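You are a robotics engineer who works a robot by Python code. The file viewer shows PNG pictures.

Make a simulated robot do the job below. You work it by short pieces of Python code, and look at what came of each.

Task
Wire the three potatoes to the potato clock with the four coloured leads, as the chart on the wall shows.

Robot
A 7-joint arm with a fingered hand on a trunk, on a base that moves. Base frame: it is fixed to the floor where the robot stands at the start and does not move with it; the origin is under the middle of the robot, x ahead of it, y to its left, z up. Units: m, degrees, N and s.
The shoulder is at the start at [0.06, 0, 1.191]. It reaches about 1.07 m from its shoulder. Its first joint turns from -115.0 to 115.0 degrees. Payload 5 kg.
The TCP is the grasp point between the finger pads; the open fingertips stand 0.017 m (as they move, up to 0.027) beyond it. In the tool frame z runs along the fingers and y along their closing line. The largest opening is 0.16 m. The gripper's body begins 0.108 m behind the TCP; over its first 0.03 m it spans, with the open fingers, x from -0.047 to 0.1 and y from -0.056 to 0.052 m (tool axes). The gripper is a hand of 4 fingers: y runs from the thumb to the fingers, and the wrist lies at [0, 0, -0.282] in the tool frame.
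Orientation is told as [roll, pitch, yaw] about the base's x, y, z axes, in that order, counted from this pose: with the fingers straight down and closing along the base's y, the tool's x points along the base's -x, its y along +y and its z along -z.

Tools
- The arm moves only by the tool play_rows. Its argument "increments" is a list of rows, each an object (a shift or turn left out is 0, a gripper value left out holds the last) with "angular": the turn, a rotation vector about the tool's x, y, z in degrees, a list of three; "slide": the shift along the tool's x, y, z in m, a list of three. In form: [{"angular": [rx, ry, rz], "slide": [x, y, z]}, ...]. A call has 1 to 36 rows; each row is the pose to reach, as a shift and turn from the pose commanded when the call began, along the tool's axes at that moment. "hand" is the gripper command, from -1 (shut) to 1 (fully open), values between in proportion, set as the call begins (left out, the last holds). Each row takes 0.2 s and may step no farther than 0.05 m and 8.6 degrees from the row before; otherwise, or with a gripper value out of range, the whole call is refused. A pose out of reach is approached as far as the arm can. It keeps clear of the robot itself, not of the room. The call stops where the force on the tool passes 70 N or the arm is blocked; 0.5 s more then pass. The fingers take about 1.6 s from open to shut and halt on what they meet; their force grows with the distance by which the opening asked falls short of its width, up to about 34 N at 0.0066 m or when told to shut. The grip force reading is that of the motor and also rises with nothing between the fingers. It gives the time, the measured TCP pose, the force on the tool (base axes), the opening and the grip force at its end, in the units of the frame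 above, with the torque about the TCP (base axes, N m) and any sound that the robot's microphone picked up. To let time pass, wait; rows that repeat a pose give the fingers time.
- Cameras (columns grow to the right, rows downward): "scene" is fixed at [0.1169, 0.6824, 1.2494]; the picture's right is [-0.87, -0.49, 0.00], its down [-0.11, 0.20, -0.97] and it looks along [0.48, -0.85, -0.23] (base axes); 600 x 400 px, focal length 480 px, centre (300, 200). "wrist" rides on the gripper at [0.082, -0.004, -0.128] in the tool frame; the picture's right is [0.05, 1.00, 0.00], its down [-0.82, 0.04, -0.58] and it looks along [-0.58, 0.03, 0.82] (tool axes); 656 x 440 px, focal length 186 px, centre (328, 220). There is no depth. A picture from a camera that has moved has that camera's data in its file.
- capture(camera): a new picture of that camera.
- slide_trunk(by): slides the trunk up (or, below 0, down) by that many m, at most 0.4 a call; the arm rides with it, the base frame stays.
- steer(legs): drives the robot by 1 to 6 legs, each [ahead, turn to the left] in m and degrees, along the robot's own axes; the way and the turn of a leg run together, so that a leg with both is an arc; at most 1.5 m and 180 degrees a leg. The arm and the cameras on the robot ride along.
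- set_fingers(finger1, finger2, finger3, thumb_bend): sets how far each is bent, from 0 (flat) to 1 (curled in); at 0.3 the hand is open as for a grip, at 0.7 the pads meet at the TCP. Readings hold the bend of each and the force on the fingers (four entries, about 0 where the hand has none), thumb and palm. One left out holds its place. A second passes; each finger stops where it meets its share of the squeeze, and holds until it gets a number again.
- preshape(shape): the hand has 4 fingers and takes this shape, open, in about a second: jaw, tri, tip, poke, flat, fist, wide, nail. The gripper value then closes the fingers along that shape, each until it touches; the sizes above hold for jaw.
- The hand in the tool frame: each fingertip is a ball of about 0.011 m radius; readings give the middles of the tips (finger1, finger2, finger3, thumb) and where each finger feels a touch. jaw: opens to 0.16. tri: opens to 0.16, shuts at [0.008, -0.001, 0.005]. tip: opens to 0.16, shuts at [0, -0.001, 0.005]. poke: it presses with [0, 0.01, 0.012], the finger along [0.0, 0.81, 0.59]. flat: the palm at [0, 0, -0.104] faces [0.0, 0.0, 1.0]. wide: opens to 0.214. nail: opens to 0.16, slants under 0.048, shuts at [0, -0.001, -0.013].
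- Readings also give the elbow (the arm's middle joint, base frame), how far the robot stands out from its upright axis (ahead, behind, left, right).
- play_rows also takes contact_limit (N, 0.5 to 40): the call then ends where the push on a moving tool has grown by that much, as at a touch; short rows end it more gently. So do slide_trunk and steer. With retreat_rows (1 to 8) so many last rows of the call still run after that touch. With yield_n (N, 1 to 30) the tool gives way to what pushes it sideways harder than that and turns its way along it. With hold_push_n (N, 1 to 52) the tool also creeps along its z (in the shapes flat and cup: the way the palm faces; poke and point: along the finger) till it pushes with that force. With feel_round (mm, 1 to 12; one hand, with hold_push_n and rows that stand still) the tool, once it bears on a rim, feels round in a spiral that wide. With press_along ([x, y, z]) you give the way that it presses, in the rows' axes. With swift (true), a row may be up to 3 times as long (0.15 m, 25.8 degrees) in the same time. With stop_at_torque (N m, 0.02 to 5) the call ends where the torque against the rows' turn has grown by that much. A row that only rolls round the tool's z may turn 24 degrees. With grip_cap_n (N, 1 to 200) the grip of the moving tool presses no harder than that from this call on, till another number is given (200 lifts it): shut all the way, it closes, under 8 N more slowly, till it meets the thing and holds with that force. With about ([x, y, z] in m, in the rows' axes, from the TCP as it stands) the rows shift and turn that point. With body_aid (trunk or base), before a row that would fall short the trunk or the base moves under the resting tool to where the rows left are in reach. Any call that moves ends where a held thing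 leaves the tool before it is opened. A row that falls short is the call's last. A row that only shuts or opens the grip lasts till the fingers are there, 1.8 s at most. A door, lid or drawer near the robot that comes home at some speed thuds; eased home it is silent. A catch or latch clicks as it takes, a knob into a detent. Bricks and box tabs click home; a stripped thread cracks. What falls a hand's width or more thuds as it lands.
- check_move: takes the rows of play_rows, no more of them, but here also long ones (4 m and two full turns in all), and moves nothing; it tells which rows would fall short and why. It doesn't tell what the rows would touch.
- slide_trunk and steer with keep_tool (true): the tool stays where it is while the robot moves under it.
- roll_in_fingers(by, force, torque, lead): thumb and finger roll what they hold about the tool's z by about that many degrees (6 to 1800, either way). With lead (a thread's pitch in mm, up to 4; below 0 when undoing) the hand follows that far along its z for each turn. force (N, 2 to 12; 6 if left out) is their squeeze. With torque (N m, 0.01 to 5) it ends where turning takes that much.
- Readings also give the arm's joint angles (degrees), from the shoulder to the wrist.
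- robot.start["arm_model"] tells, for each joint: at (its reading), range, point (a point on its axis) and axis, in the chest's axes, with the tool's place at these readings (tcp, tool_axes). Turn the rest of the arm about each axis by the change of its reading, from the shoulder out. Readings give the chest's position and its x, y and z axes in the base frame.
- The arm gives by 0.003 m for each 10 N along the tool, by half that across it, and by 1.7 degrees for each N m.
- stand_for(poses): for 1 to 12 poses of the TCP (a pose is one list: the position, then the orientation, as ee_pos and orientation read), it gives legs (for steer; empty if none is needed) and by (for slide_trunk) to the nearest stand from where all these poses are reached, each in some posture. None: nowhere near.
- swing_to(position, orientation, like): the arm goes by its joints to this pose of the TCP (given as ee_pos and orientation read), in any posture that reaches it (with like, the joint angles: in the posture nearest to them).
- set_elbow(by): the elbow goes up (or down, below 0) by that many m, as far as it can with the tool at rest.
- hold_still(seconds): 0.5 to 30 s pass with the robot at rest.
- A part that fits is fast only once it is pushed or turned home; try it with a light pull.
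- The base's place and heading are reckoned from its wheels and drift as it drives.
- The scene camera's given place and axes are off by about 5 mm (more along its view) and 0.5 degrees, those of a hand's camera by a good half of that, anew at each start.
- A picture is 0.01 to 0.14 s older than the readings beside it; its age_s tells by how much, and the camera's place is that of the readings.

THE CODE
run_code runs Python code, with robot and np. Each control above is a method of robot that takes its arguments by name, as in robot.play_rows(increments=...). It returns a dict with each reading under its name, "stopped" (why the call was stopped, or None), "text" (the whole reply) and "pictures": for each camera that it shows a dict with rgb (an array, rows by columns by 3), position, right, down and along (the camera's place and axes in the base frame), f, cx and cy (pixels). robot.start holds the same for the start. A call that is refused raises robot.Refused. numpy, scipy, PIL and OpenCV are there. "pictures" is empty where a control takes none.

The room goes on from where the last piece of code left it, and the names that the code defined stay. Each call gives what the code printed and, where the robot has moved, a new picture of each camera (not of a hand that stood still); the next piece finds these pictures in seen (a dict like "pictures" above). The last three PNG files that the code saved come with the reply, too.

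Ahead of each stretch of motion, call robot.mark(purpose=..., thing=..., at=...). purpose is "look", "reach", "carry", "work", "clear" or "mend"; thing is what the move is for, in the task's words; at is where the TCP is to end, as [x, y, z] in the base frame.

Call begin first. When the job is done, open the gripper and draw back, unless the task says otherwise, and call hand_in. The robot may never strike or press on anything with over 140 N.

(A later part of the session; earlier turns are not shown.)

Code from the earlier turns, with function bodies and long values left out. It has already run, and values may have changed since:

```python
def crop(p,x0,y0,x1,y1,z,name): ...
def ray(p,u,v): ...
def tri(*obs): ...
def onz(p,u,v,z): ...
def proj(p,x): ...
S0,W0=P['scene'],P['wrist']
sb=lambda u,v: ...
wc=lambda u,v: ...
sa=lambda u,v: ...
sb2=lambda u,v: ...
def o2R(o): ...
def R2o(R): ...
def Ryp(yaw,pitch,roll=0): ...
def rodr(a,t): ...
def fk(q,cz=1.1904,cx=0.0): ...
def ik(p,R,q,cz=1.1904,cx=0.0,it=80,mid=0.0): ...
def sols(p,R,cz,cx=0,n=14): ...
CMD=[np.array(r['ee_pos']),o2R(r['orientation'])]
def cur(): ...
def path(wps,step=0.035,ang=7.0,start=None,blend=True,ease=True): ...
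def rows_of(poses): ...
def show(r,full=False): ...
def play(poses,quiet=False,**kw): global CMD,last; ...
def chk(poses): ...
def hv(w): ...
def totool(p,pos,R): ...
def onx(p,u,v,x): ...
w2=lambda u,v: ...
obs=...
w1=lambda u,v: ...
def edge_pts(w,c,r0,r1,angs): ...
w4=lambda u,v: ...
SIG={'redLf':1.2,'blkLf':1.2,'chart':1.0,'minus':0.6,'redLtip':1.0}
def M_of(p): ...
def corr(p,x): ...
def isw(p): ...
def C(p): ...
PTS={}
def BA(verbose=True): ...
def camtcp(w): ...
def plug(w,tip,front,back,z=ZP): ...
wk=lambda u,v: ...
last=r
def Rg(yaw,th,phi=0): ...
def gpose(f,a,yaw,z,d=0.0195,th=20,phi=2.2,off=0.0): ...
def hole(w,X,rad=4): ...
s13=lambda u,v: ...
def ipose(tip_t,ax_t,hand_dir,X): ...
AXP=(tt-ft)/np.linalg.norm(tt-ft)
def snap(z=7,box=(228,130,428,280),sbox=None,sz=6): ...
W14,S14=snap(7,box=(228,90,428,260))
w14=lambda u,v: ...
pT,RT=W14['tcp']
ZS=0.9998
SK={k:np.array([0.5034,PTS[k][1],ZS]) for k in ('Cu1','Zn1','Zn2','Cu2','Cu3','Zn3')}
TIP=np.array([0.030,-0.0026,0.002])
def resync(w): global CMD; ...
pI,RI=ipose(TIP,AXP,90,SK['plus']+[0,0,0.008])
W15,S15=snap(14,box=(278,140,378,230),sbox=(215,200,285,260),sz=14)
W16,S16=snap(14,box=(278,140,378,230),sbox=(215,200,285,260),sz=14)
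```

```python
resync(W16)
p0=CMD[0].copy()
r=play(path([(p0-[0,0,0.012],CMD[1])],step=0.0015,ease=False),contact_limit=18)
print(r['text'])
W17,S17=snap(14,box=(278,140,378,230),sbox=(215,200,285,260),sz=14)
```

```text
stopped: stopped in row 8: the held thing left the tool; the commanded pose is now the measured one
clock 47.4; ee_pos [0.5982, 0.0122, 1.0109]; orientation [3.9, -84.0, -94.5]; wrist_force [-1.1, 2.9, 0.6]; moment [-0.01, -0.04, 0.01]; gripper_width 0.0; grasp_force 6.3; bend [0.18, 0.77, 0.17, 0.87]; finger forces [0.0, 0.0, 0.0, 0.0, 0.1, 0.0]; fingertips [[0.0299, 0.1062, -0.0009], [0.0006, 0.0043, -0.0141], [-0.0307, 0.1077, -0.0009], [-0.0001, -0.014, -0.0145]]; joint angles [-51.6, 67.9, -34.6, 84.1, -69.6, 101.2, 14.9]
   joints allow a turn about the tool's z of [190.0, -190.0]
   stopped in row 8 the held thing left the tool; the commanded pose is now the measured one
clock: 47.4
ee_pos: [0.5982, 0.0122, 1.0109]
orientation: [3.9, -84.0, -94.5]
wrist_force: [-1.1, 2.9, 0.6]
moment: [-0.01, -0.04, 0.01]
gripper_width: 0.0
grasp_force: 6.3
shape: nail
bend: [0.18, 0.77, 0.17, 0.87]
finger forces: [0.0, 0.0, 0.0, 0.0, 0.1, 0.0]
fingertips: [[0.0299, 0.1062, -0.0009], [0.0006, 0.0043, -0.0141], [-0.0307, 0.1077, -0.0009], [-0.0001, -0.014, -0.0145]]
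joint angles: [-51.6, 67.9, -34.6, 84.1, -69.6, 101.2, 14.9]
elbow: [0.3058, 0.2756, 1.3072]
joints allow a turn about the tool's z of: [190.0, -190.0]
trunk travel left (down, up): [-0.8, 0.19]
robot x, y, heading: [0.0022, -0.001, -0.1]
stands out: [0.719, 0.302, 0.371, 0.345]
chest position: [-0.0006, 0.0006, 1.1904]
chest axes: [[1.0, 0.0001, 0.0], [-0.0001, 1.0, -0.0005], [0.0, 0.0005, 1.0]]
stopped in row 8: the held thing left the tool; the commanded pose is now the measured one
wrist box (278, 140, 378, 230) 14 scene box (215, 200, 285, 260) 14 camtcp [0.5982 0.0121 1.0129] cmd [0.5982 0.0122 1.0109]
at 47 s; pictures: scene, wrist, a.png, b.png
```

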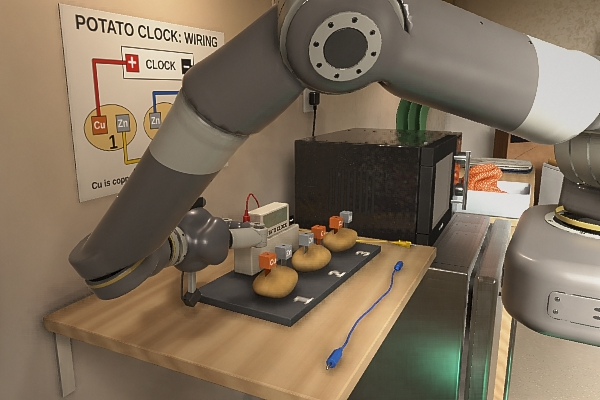

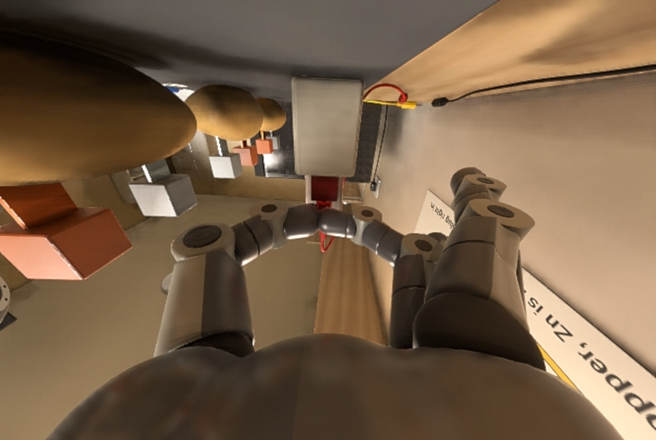

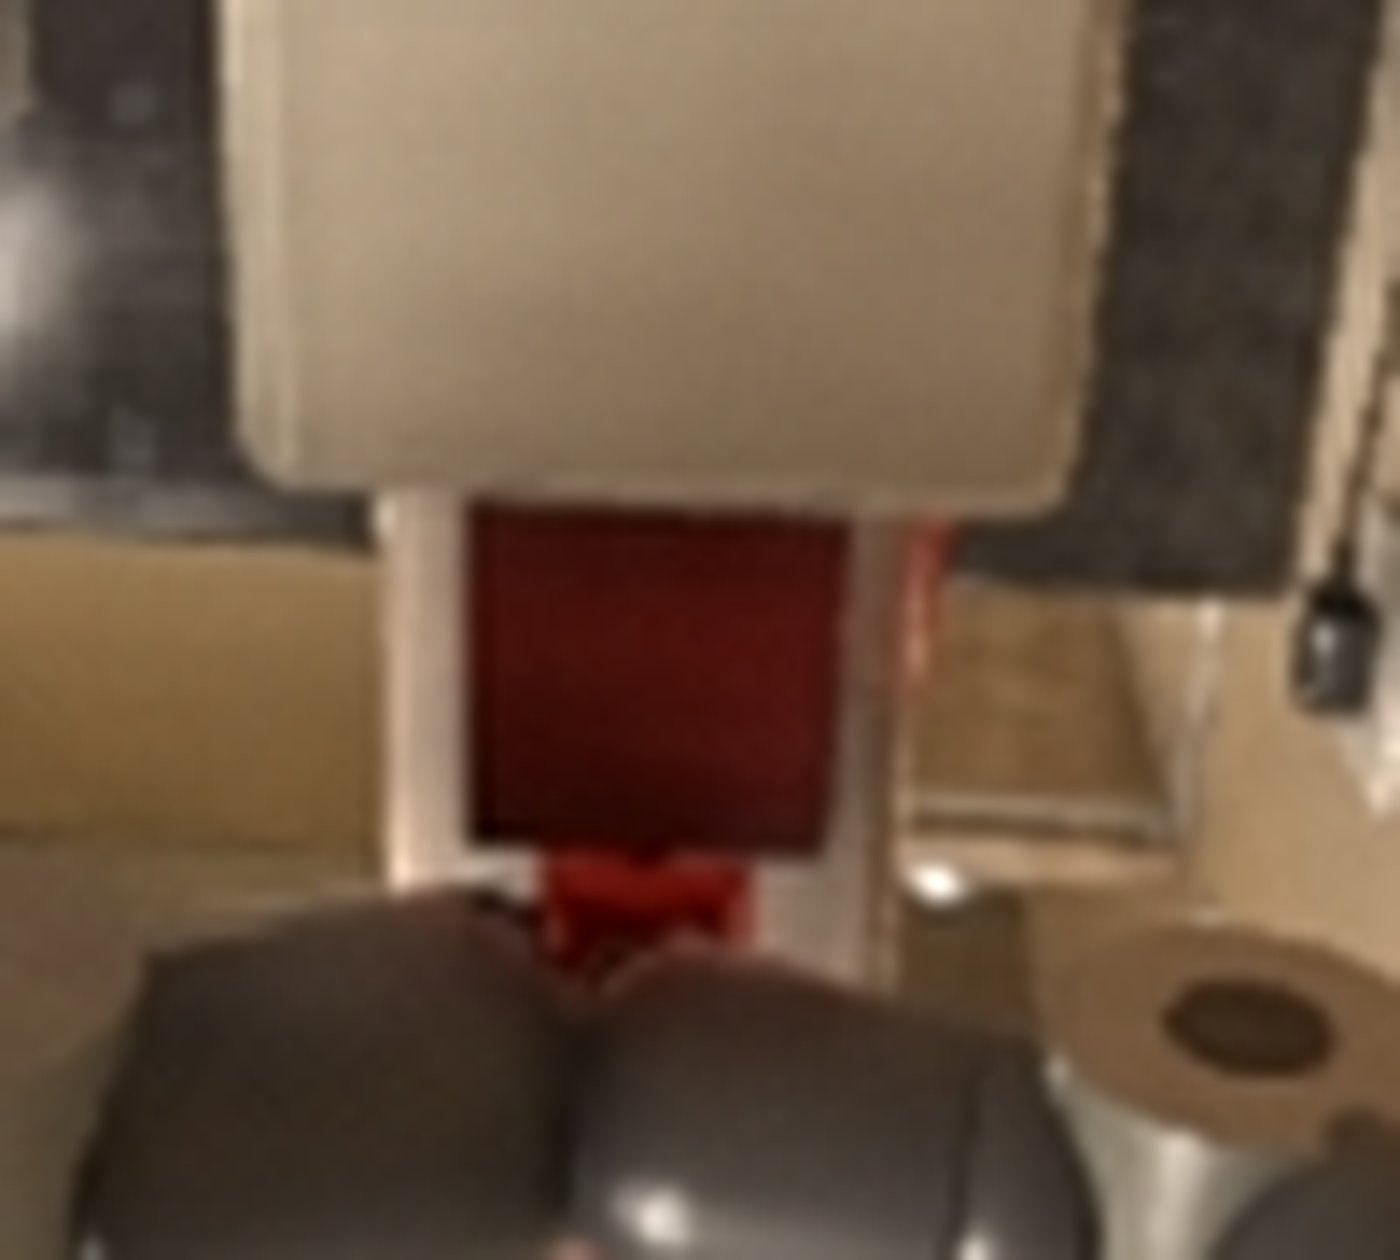

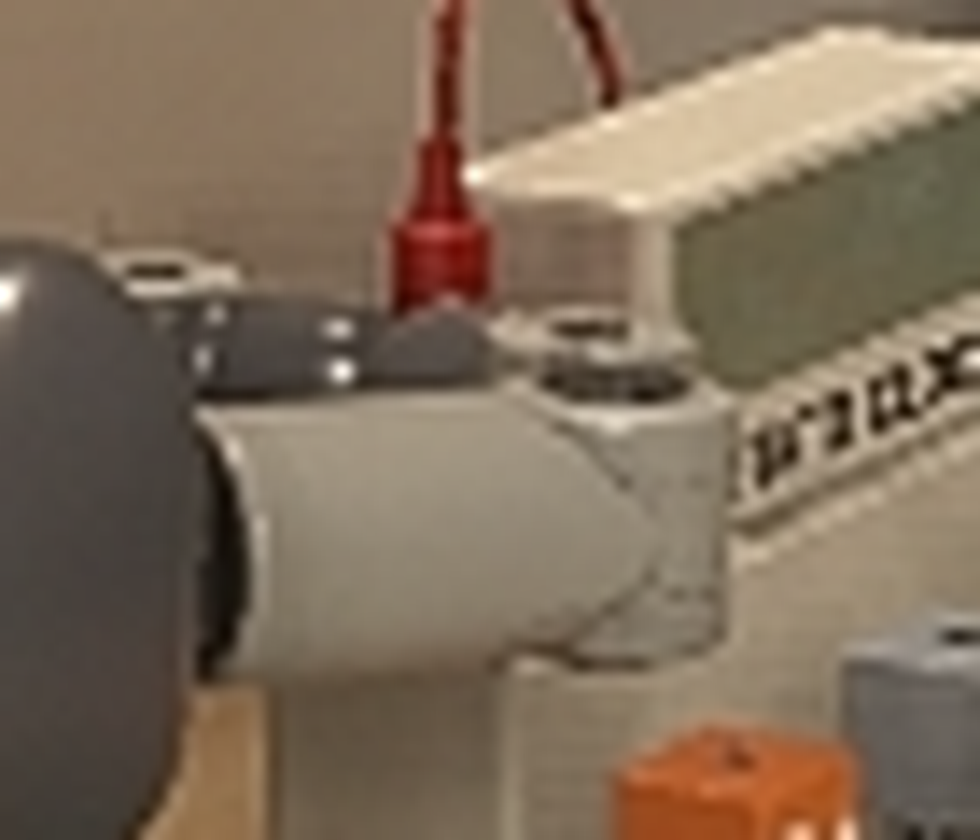

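```python
resync(W17)
BALL=np.array([0,-0.002,-0.0128])
def bpose(X,hand_dir,e):
    """balls' middle at X, hand toward heading hand_dir, raised by e degrees, camera below"""
    R=Rg(hand_dir-180,e-90);return np.array(X)-R@BALL,R
pB,RB=bpose(SK['plus']+[0,0,0.0245],90,16)
print(pB,CMD[0])
robot.mark(purpose="mend",thing="red lead's plug in the plus socket",at=list(pB))
r=play(path([(CMD[0]+[0.001,0.002,0.006],CMD[1])],step=0.002,ease=False),hand=hv(0.028),quiet=True);print(r['gripper_width'],r['wrist_force'])
r=play(path([(pB,RB)],step=0.005,ang=3),contact_limit=4)
W18,S18=snap(10,box=(258,140,398,260),sbox=(215,200,285,260),sz=14)
```

```text
[ 0.6004 -0.0012  1.0208] [0.5982 0.0122 1.0119]
0.0275 [-0.2, -0.3, 0.2]
stopped: None
clock 50.0; ee_pos [0.6001, -0.0025, 1.022]; orientation [0.9, -74.2, -90.7]; wrist_force [-0.4, 0.7, 0.6]; moment [-0.01, 0.01, -0.02]; gripper_width 0.0274; grasp_force 0.0; bend [0.02, 0.68, 0.01, 0.53]; finger forces [0.1, 0.0, 0.0, 0.0, 0.0, 0.0]; fingertips [[0.0307, 0.1223, -0.0137], [-0.0004, 0.0256, -0.0107], [-0.0291, 0.1253, -0.0147], [0.0001, -0.0272, -0.0139]]; joint angles [-49.0, 59.1, -32.3, 89.5, -66.2, 92.6, 17.4]
   joints allow a turn about the tool's z of [200.0, -190.0]
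wrist box (258, 140, 398, 260) 10 scene box (215, 200, 285, 260) 14 camtcp [ 0.5993 -0.0025  1.0228] cmd [ 0.6004 -0.0012  1.0208]
at 50 s; pictures: scene, wrist, a.png, b.png
```

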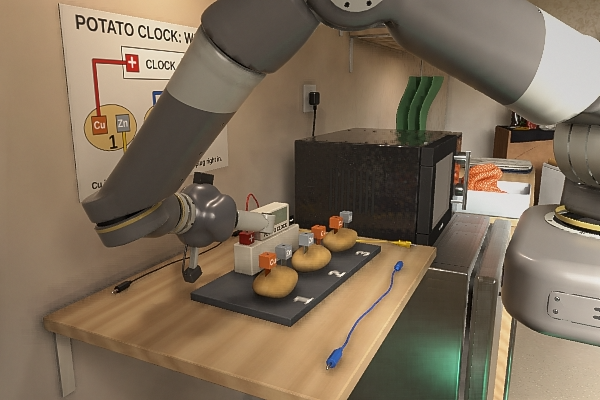

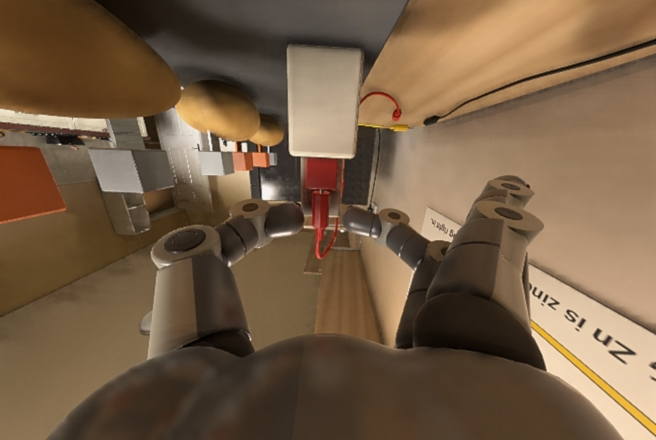

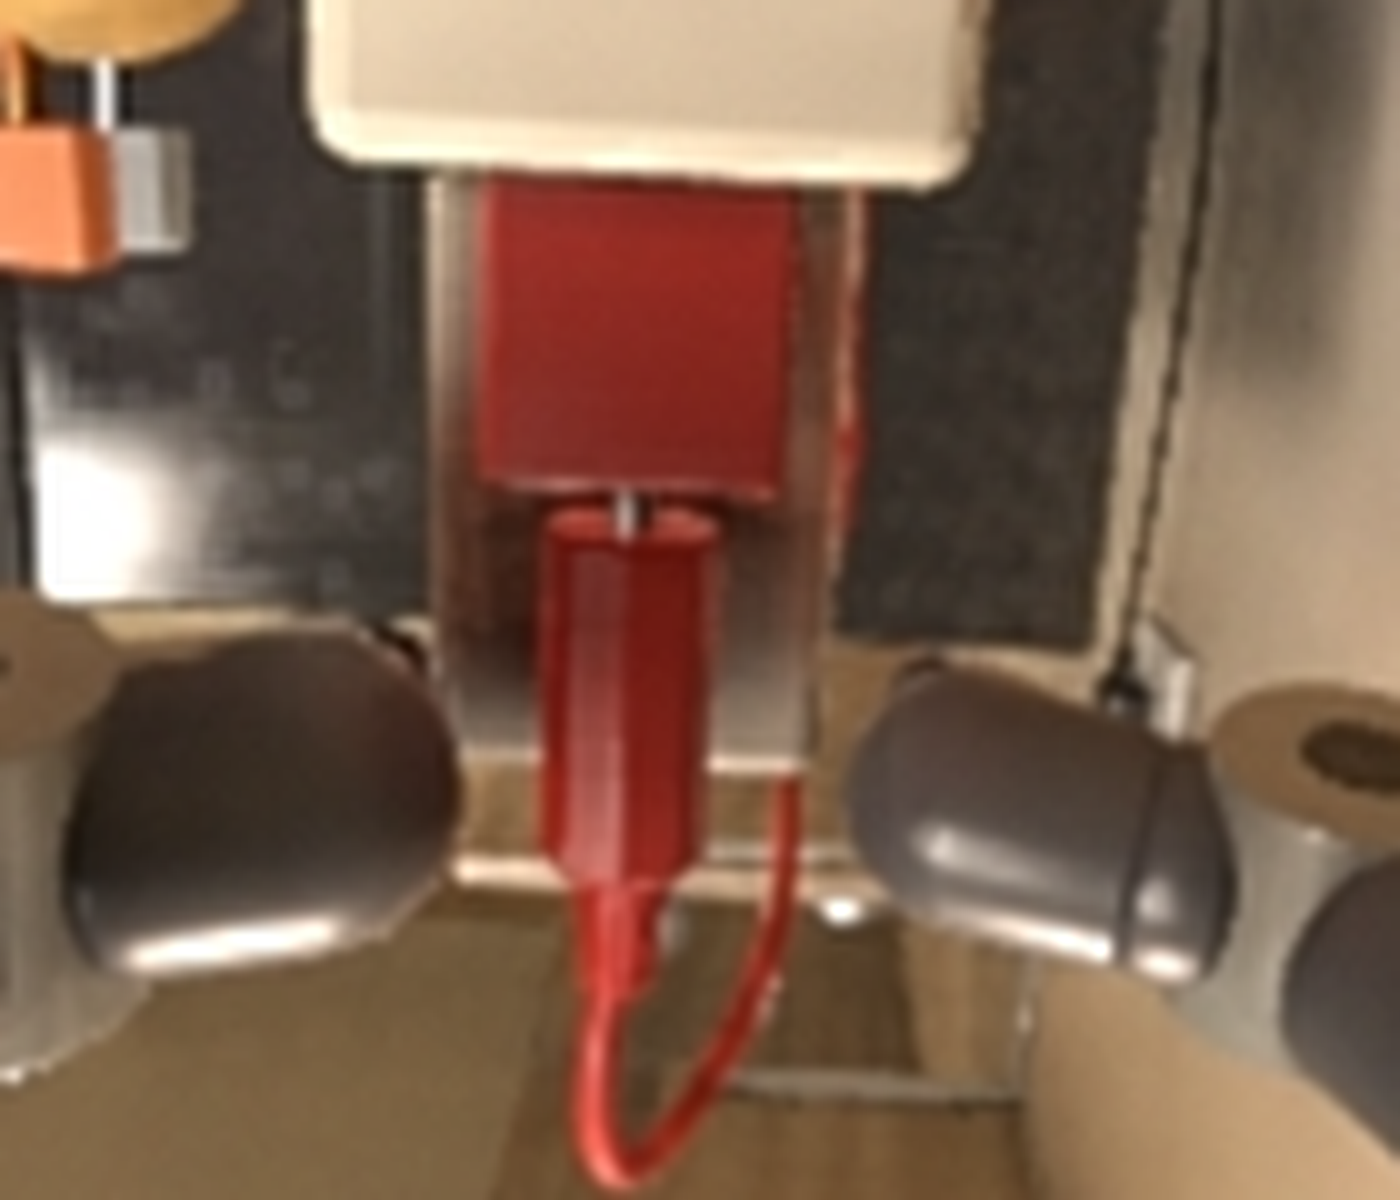

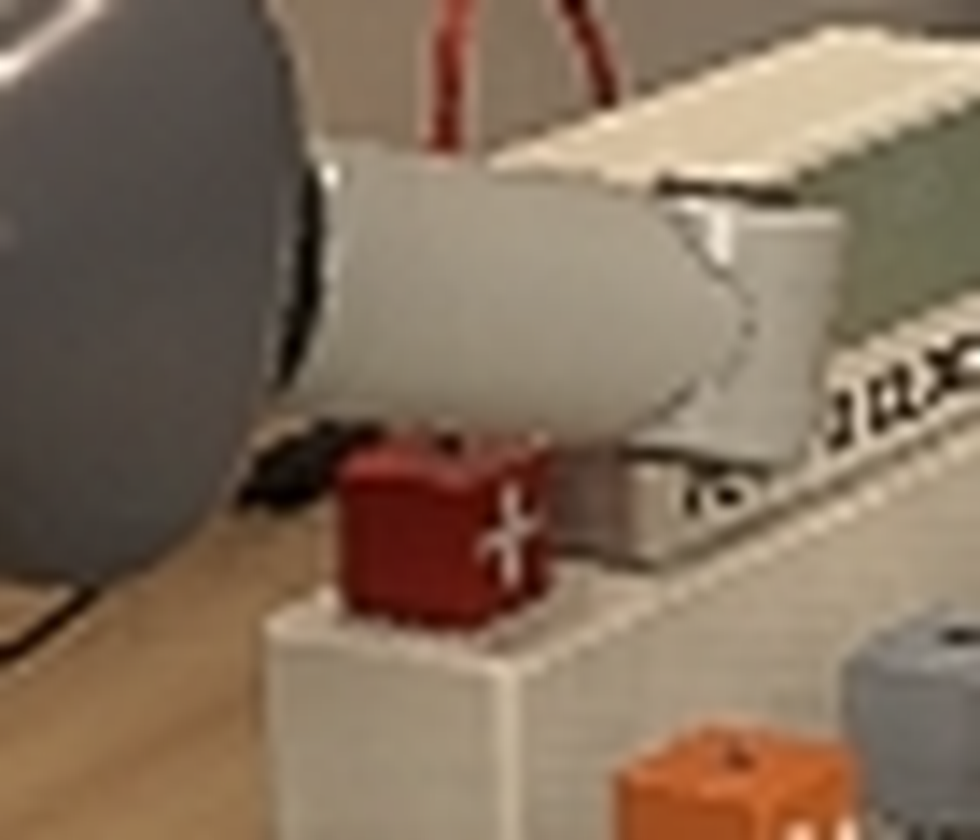

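```python
resync(W18)
r=play([(pB+[0,0,0.0005],CMD[1])]*4,hand=-1,grip_cap_n=200)
robot.mark(purpose="work",thing="red lead into the clock's plus socket",at=list(pB-[0,0,0.007]))
p0=CMD[0].copy()
r=play(path([(p0-[0,0,0.013],CMD[1])],step=0.0015,ease=False),contact_limit=24)
W19,S19=snap(10,box=(258,140,398,260),sbox=(215,200,285,260),sz=14)
```

```text
stopped: None
clock 51.3; ee_pos [0.6022, -0.0008, 1.0206]; orientation [0.9, -74.2, -90.8]; wrist_force [-0.3, -0.5, -0.8]; moment [-0.01, -0.02, -0.02]; gripper_width 0.0076; grasp_force 34.3; bend [0.05, 0.75, 0.02, 0.57]; finger forces [0.0, 14.1, 0.1, 0.0, 14.6, 0.0]; fingertips [[0.0298, 0.1192, -0.0105], [-0.0001, 0.011, -0.013], [-0.0302, 0.1227, -0.013], [0.0, -0.0197, -0.0139]]; joint angles [-48.9, 59.4, -32.3, 89.1, -66.1, 92.7, 17.3]
   mean force [-0.15, 0.01, -0.11]
   touch [None, [-0.0004, 0.0042, -0.0126], None, [0.0002, -0.0099, -0.0144]]
   joints allow a turn about the tool's z of [200.0, -190.0]
stopped: None
clock 53.2; ee_pos [0.6004, -0.0023, 1.0146]; orientation [2.1, -73.9, -92.0]; wrist_force [-0.8, -1.6, 19.9]; moment [0.23, 0.03, 0.02]; gripper_width 0.0058; grasp_force 33.6; bend [0.27, 0.75, 0.18, 0.57]; finger forces [0.1, 30.2, 0.1, 0.0, 31.0, 0.0]; fingertips [[0.0298, 0.0949, 0.0046], [0.0002, 0.0093, -0.0133], [-0.0297, 0.1031, 0.0016], [0.0001, -0.0181, -0.0151]]; joint angles [-48.7, 59.9, -32.0, 88.9, -65.8, 92.3, 18.1]
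   touch [None, [0.0, 0.0037, -0.014], None, [0.0004, -0.0098, -0.0149]]
   joints allow a turn about the tool's z of [200.0, -190.0]
   heard snap
wrist box (258, 140, 398, 260) 10 scene box (215, 200, 285, 260) 14 camtcp [ 0.6014 -0.0025  1.014 ] cmd [ 0.6004 -0.0023  1.0146]
at 53 s; pictures: scene, wrist, a.png, b.png
```

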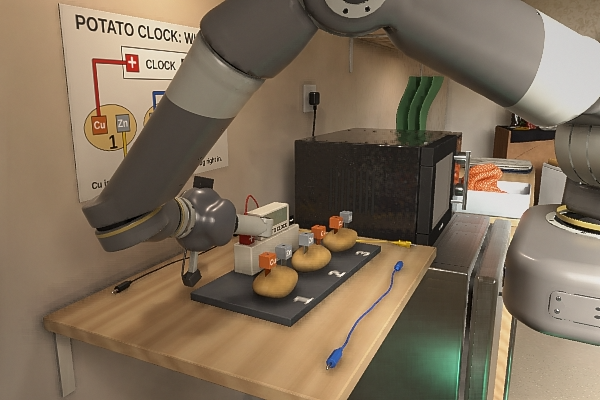

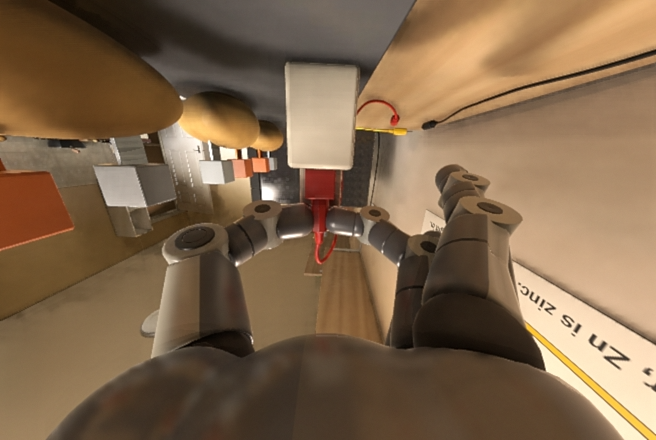

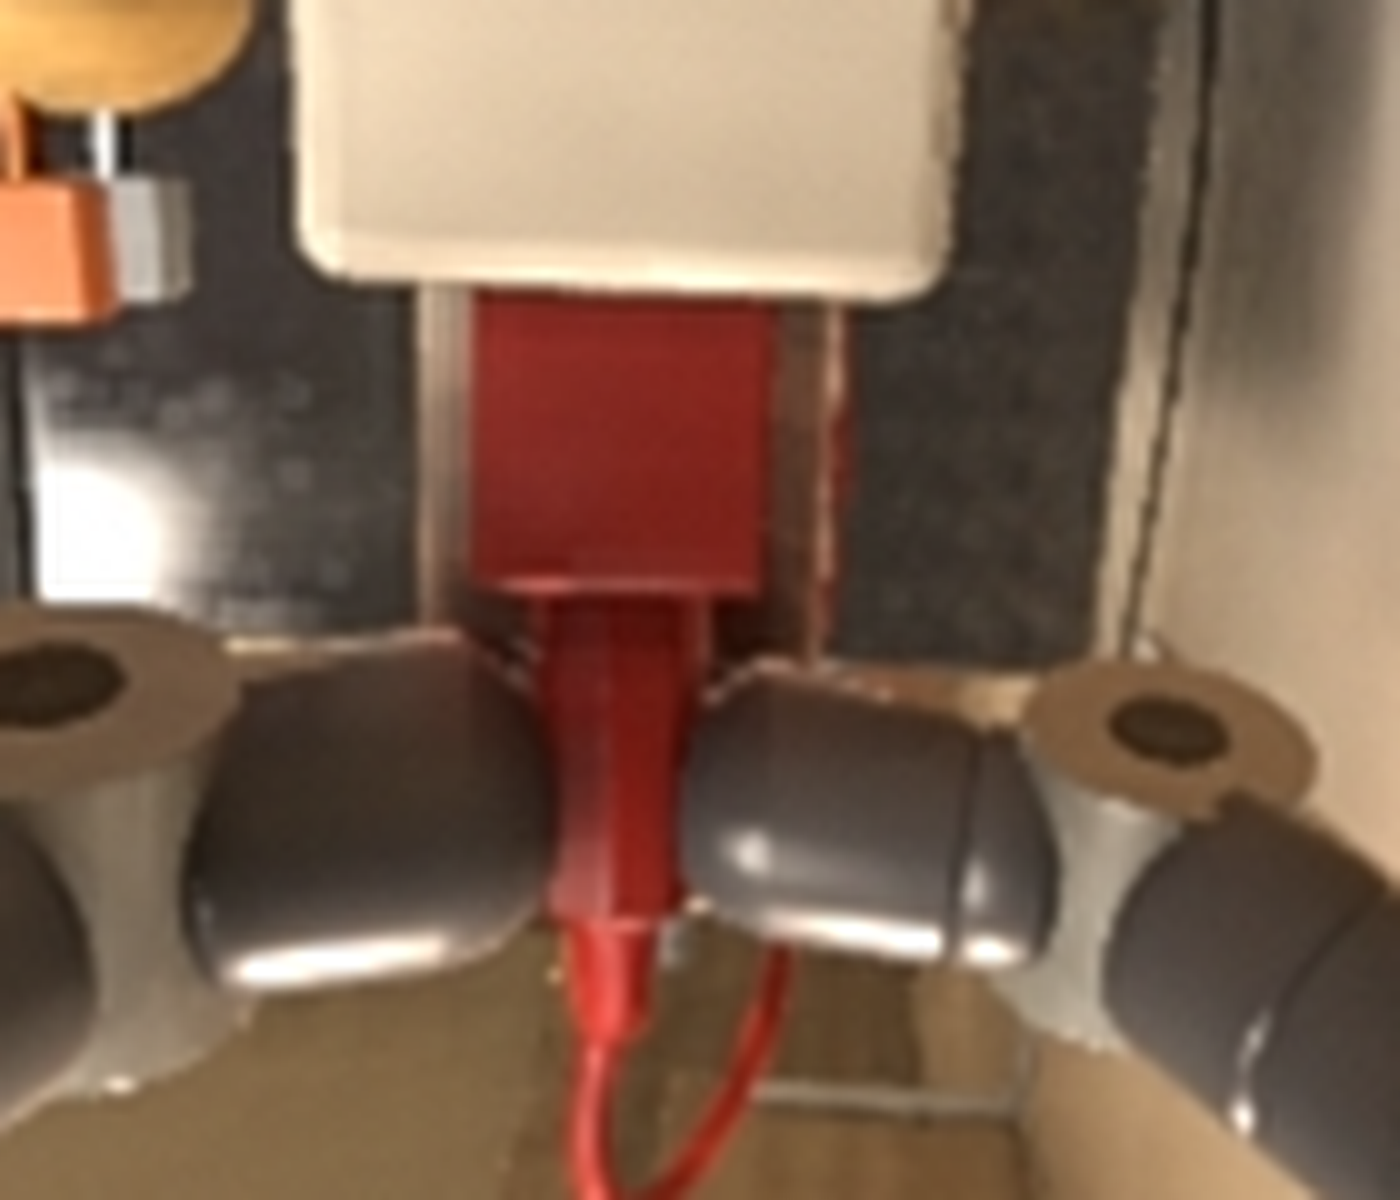

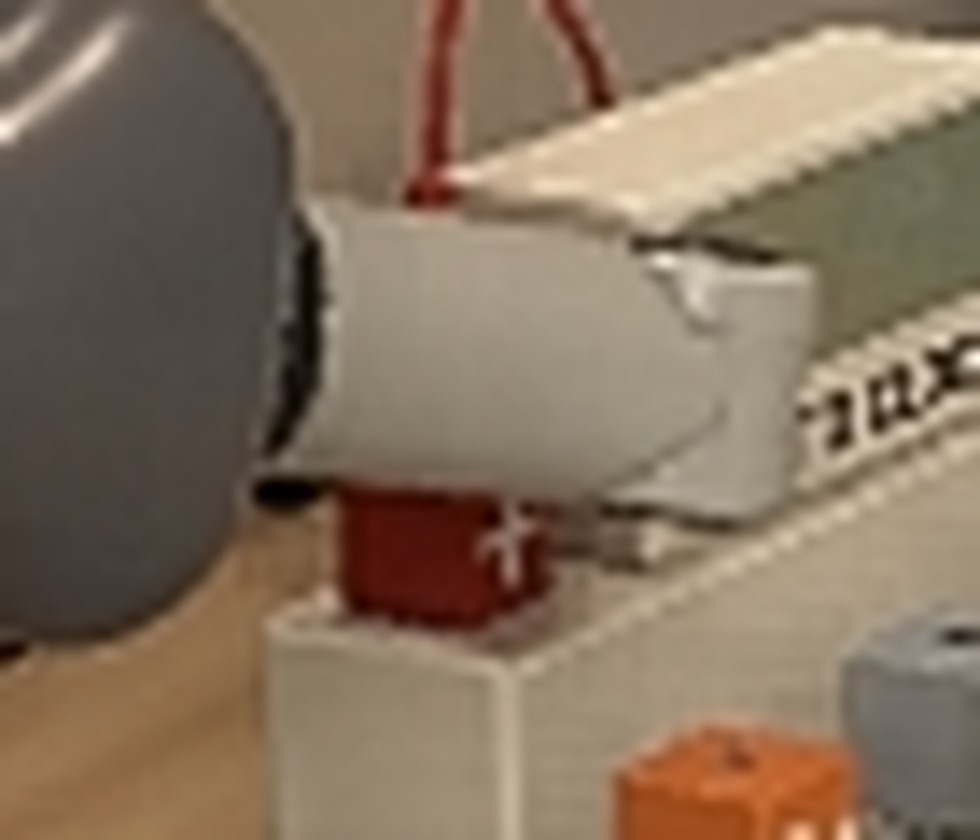

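```python
def play(poses,quiet=False,**kw):
    global last,CMD
    for i in range(0,len(poses),36):
        ch=poses[i:i+36]
        r=robot.play_rows(increments=rows_of(ch),**kw);last=r
        if r['stopped'] or 'hold_push_n' in kw or 'yield_n' in kw: CMD=list(cur())
        else: CMD=[ch[-1][0].copy(),ch[-1][1].copy()]
        if r['stopped']: break
    if not quiet: show(r)
    return r
CMD=[p0-[0,0,0.013],RB.copy()]
tp=p0-[0,0,0.0055]
r=play(path([(tp,RB)],step=0.003,ease=False)+[(tp,RB)]*2)
```

```text
stopped: None
clock 54.3; ee_pos [0.6013, -0.0025, 1.0142]; orientation [0.5, -74.0, -90.4]; wrist_force [-0.1, -1.6, 2.5]; moment [0.03, 0.01, 0.03]; gripper_width 0.0053; grasp_force 34.1; bend [0.27, 0.75, 0.18, 0.58]; finger forces [0.1, 29.9, 0.0, 0.0, 29.2, 0.0]; fingertips [[0.0298, 0.0949, 0.0046], [-0.0001, 0.0107, -0.013], [-0.0297, 0.1031, 0.0016], [0.0001, -0.0181, -0.0151]]; joint angles [-48.8, 59.7, -32.1, 89.1, -65.8, 92.5, 17.6]
   mean force [-1.06, -2.37, 3.91]
   touch [None, [0.0004, 0.0035, -0.0124], None, [0.0008, -0.0088, -0.0143]]
   joints allow a turn about the tool's z of [200.0, -190.0]
at 54 s; pictures: scene, wrist
```

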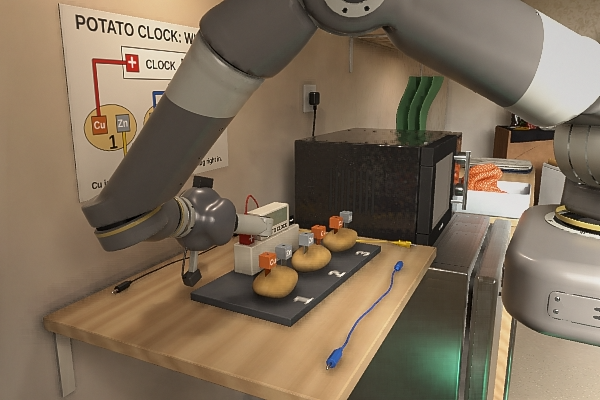

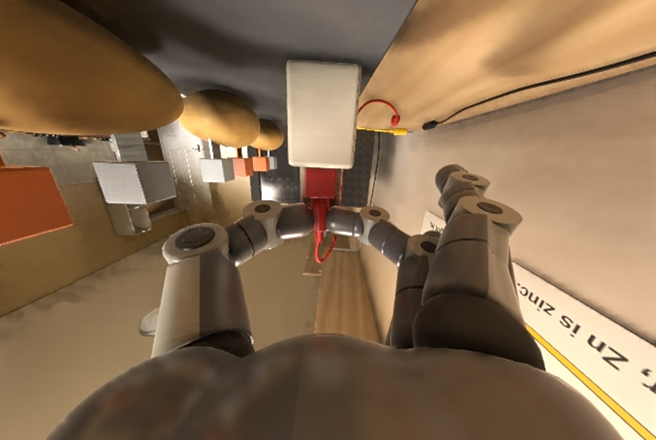

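```python
tp=CMD[0]+[0,0,0.0027]
r=play([(tp,RB)]*4)
W20,S20=snap(10,box=(258,140,398,260),sbox=(215,200,285,260),sz=14)
```

```text
stopped: None
clock 55.8; ee_pos [0.6017, -0.0022, 1.0177]; orientation [0.2, -74.2, -90.2]; wrist_force [0.0, 0.0, -1.8]; moment [-0.06, -0.02, 0.02]; gripper_width 0.005; grasp_force 34.3; bend [0.27, 0.75, 0.18, 0.58]; finger forces [0.0, 29.0, 0.1, 0.0, 28.8, 0.1]; fingertips [[0.0298, 0.0949, 0.0046], [0.0006, 0.0108, -0.0117], [-0.0297, 0.1031, 0.0016], [0.0001, -0.0181, -0.0151]]; joint angles [-49.0, 59.6, -32.2, 89.1, -66.0, 92.7, 17.4]
   mean force [-0.06, -0.49, -0.85]
   touch [None, [0.0003, 0.0043, -0.013], None, [0.0004, -0.0089, -0.0145]]
   joints allow a turn about the tool's z of [200.0, -190.0]
wrist box (258, 140, 398, 260) 10 scene box (215, 200, 285, 260) 14 camtcp [ 0.6012 -0.0025  1.0179] cmd [ 0.6004 -0.0012  1.0185]
at 56 s; pictures: scene, wrist, a.png, b.png
```

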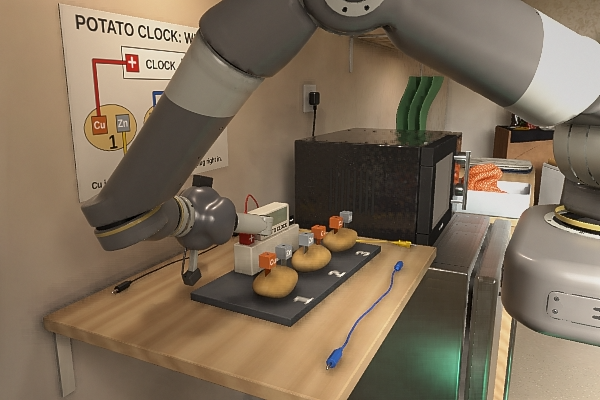

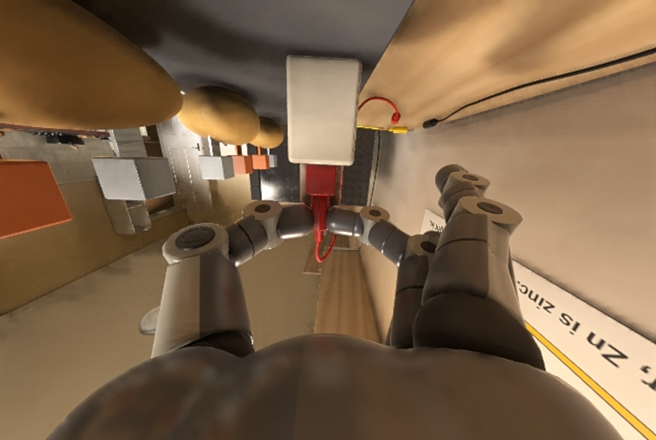

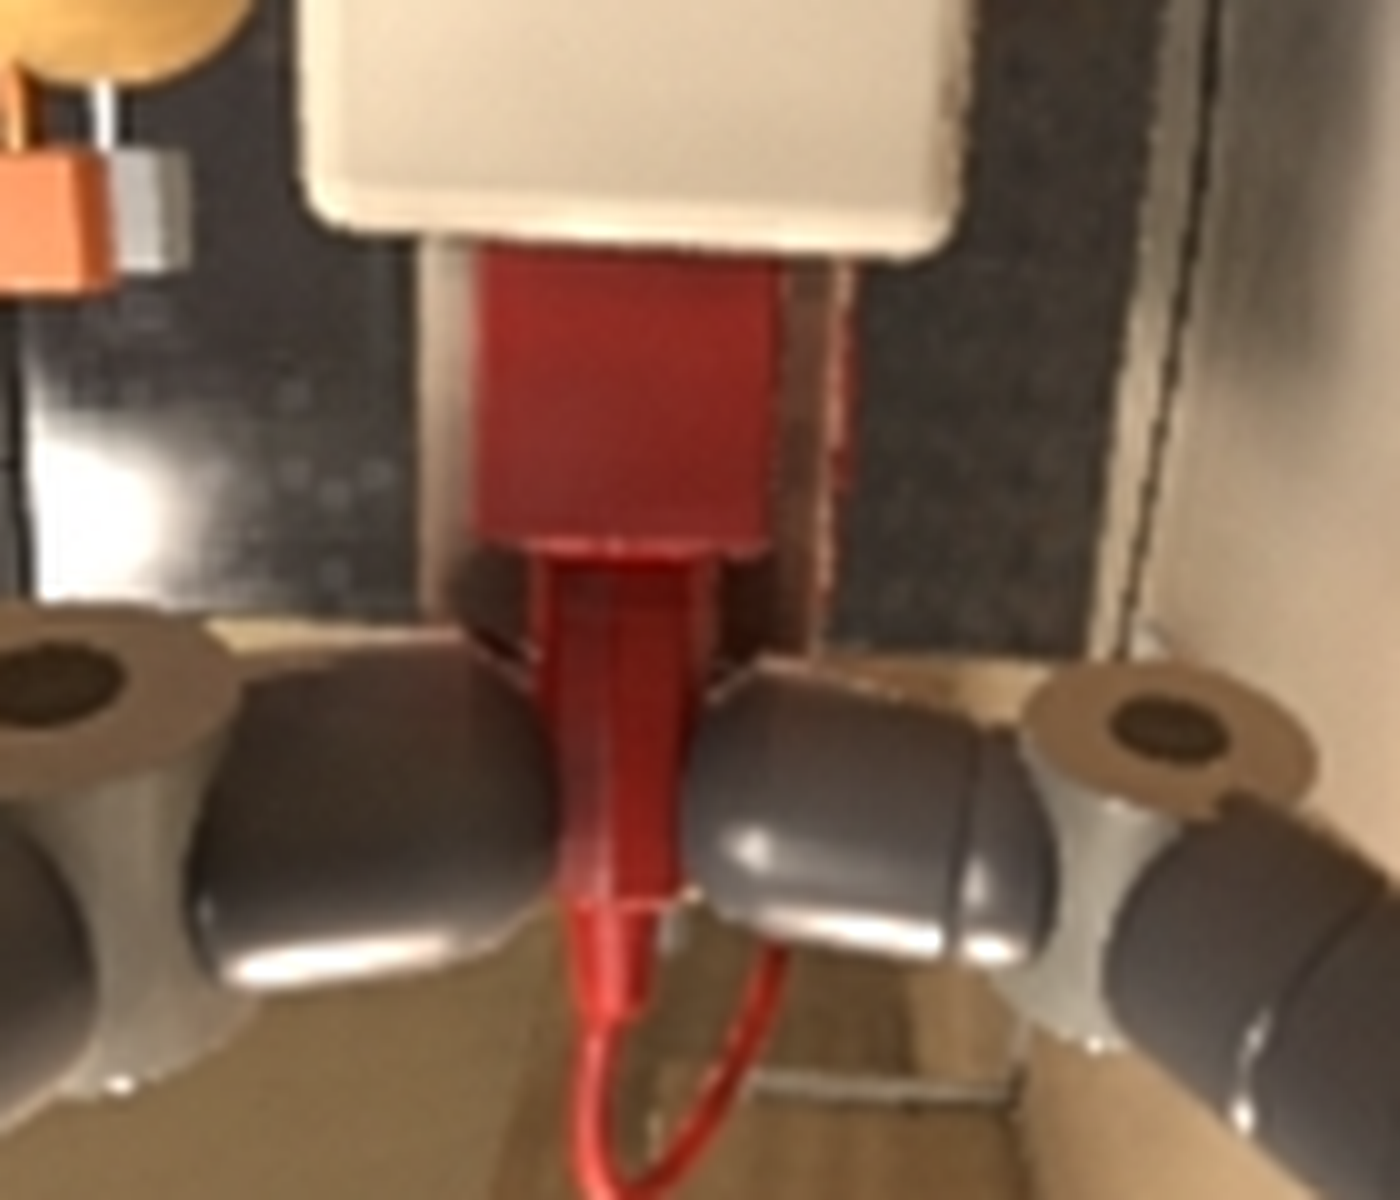

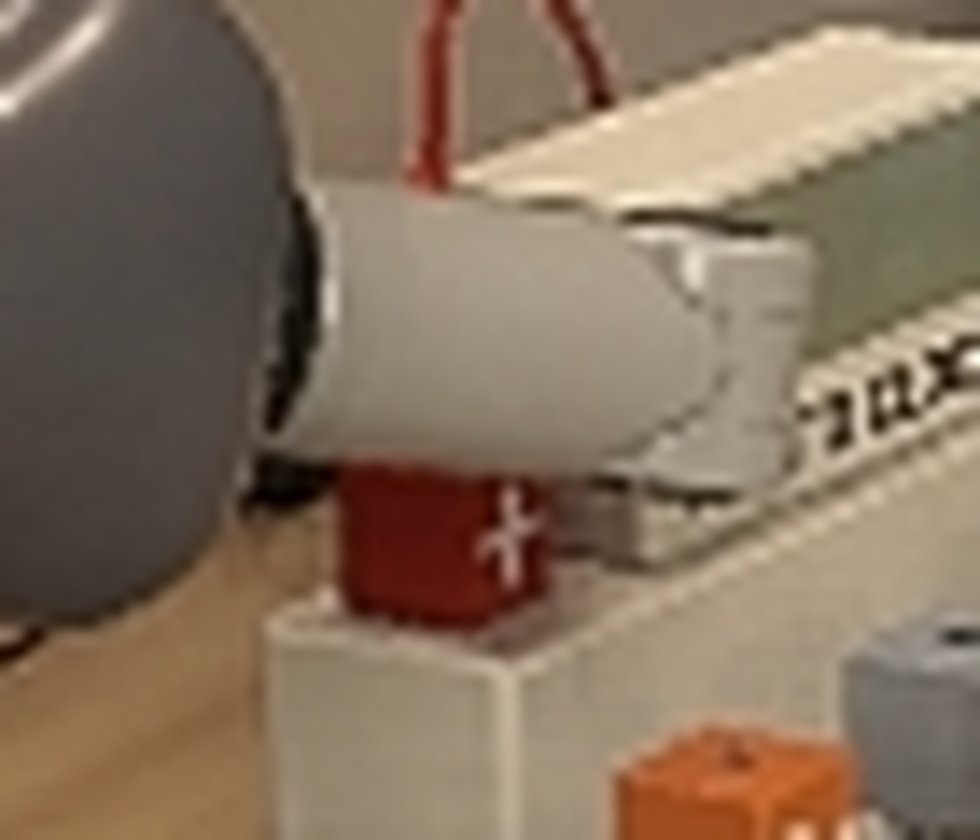

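```python
tp=CMD[0]+[0,0,0.0013]
r=play([(tp,RB)]*2,quiet=True);print(r['wrist_force'],r.get('heard'))
r=robot.hold_still(seconds=0.5);last=r;show(r)
W21,S21=snap(10,box=(258,140,398,260),sbox=(215,200,285,260),sz=14)
```

```text
[-0.4, -1.1, -1.3] None
stopped: None
clock 57.1; ee_pos [0.6009, -0.0001, 1.0175]; orientation [0.2, -74.2, -90.2]; wrist_force [-1.0, -0.7, -1.5]; moment [-0.14, -0.03, -0.02]; gripper_width 0.005; grasp_force 34.2; bend [0.27, 0.75, 0.18, 0.58]; finger forces [0.0, 29.0, 0.0, 0.0, 29.3, 0.0]; fingertips [[0.0298, 0.0949, 0.0046], [0.0006, 0.0108, -0.0117], [-0.0297, 0.1031, 0.0016], [0.0001, -0.0181, -0.0151]]; joint angles [-49.0, 59.5, -32.3, 89.1, -66.0, 92.8, 17.2]
   mean force [-0.32, -1.58, -1.35]
   touch [None, [-0.0009, 0.0041, -0.0129], None, [0.0003, -0.0089, -0.0147]]
wrist box (258, 140, 398, 260) 10 scene box (215, 200, 285, 260) 14 camtcp [ 0.6009 -0.0012  1.0204] cmd [ 0.6004 -0.0012  1.0198]
at 57 s; pictures: scene, wrist, a.png, b.png
```

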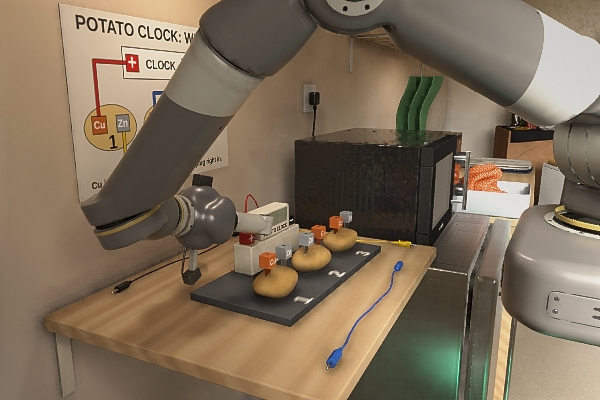

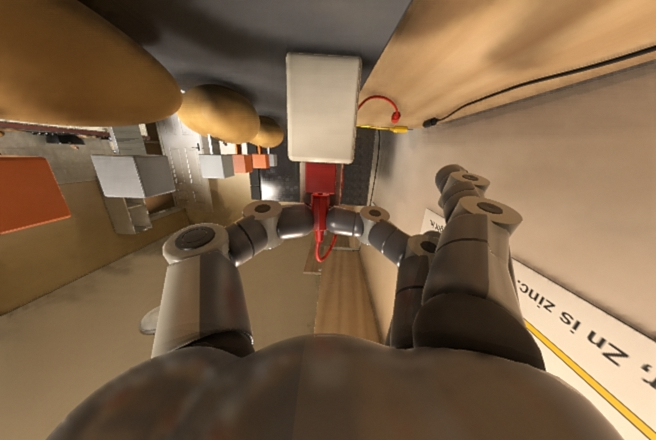

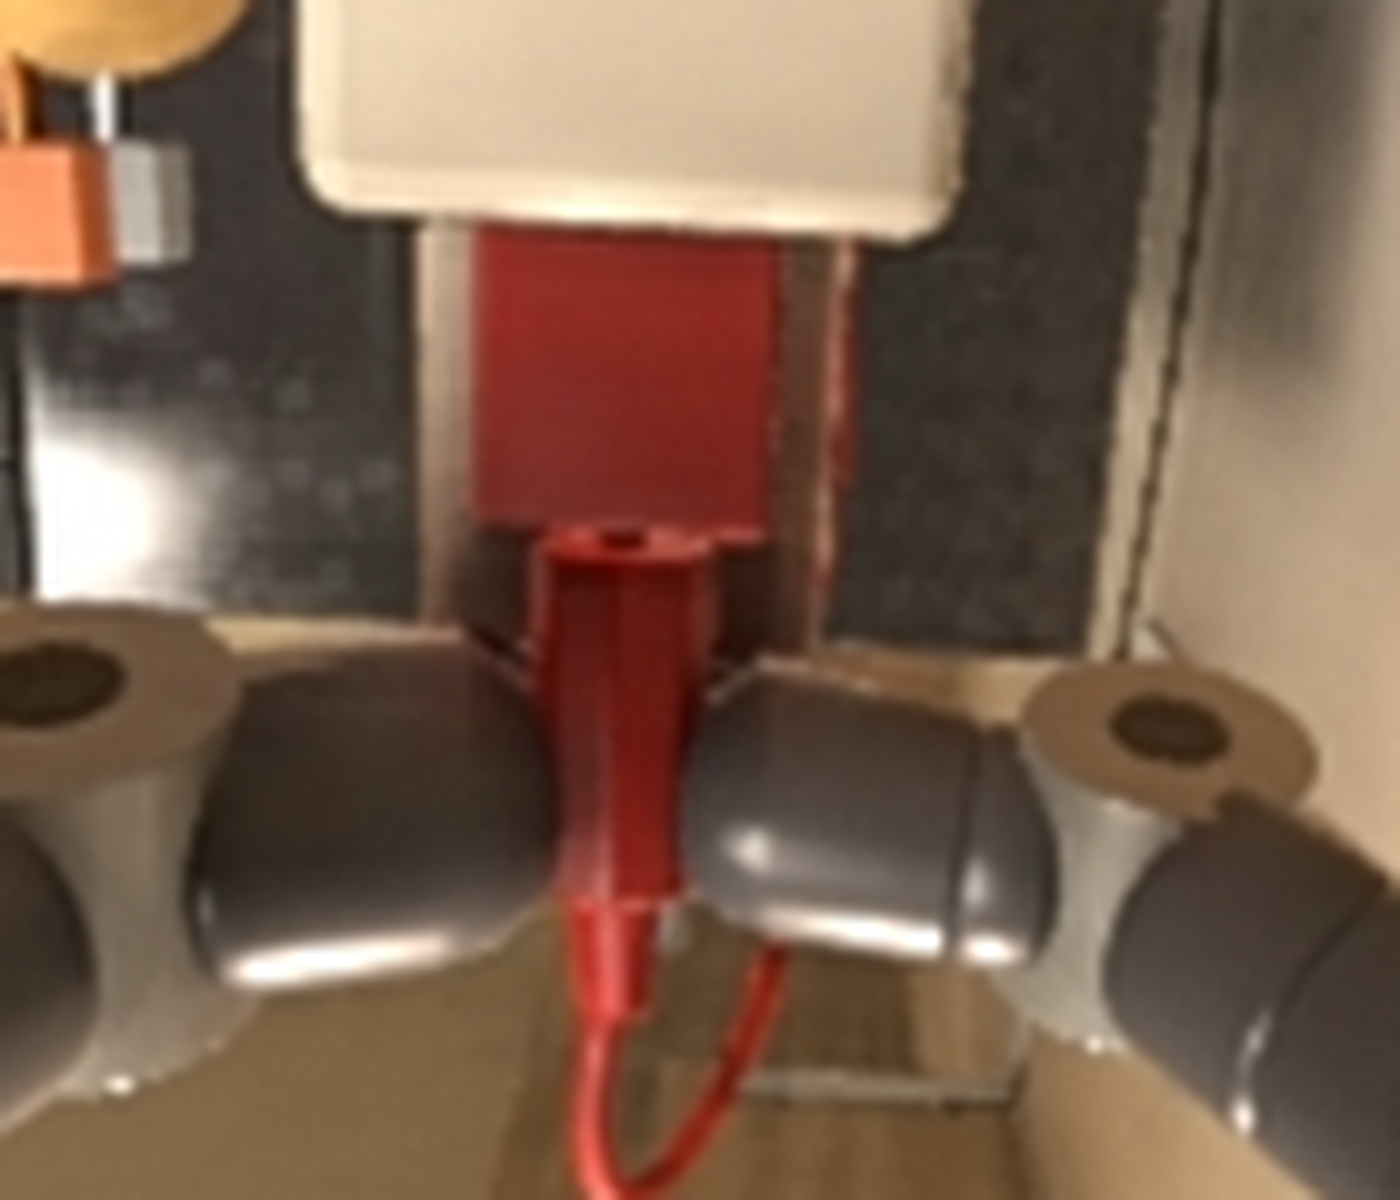

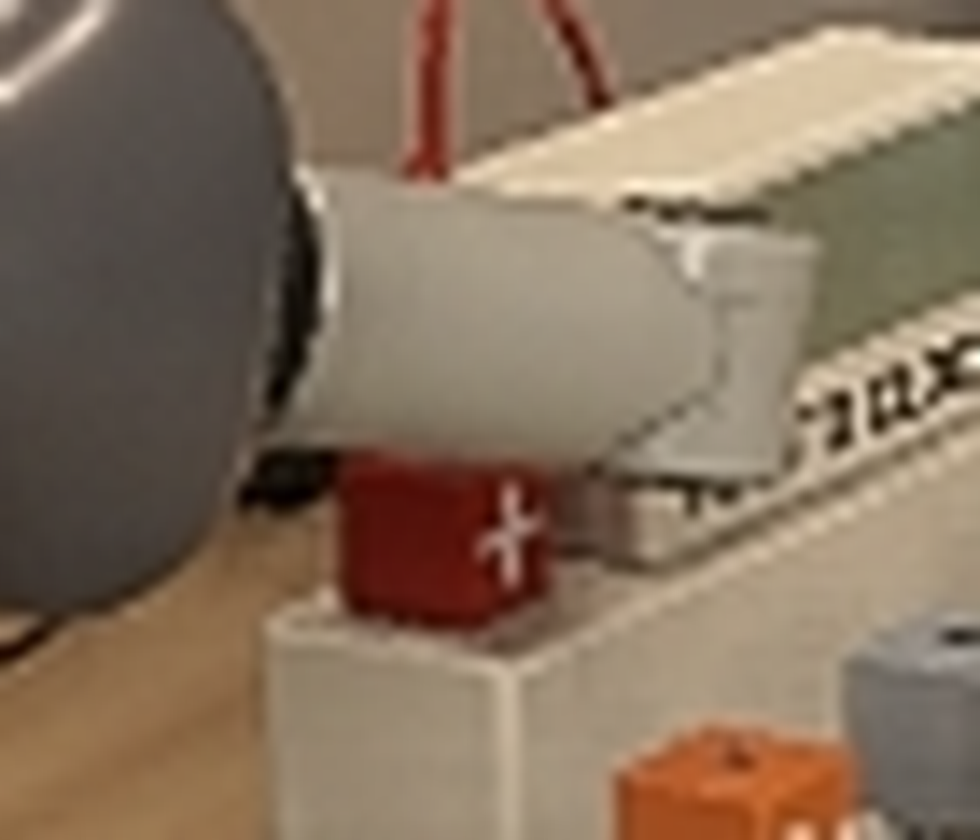

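```python
base=CMD[0].copy()+[0,-0.0006,0]
for dz in (0.0015,0.003,0.0045,0.006,0.008,0.010):
    tp=base-[0,0,dz]
    r=play([(tp,RB)]*4,quiet=True)
    w=robot.capture(camera='wrist')['pictures']['wrist']
    print(dz,r['mean force'],r['wrist_force'],r.get('heard'),r['ee_pos'],camtcp(w)[0],r['stopped'])
W22,S22=snap(10,box=(258,140,398,260),sbox=(215,200,285,260),sz=14)
```

```text
0.0015 [-0.05, -0.47, -0.01] [-0.2, 0.0, 3.1] None [0.6008, -0.0013, 1.0179] [ 0.6011 -0.0025  1.0181] None
0.003 [-0.22, -0.46, 6.2] [-1.1, -1.2, 6.1] None [0.6009, -0.0014, 1.0177] [ 0.6007 -0.0012  1.0178] None
0.0045 [-0.66, 0.0, 6.69] [-1.1, -0.8, 7.2] None [0.6009, -0.0018, 1.0171] [ 0.6017 -0.0025  1.0172] None
0.006 [-0.84, -0.42, 6.74] [-1.1, 0.8, 7.5] None [0.6014, -0.0028, 1.0151] [ 0.6029 -0.001   1.0156] None
0.008 [-1.21, -0.2, 11.7] [-1.5, 0.3, 12.1] None [0.6013, -0.0031, 1.0148] [ 0.6028 -0.0013  1.0153] None
0.01 [-1.68, -0.1, 17.19] [-1.8, 0.7, 17.3] None [0.6025, -0.0014, 1.0145] [ 0.6024 -0.0031  1.0147] None
wrist box (258, 140, 398, 260) 10 scene box (215, 200, 285, 260) 14 camtcp [ 0.6024 -0.0031  1.0147] cmd [ 0.6004 -0.0018  1.0098]
at 63 s; pictures: scene, wrist, a.png, b.png
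```

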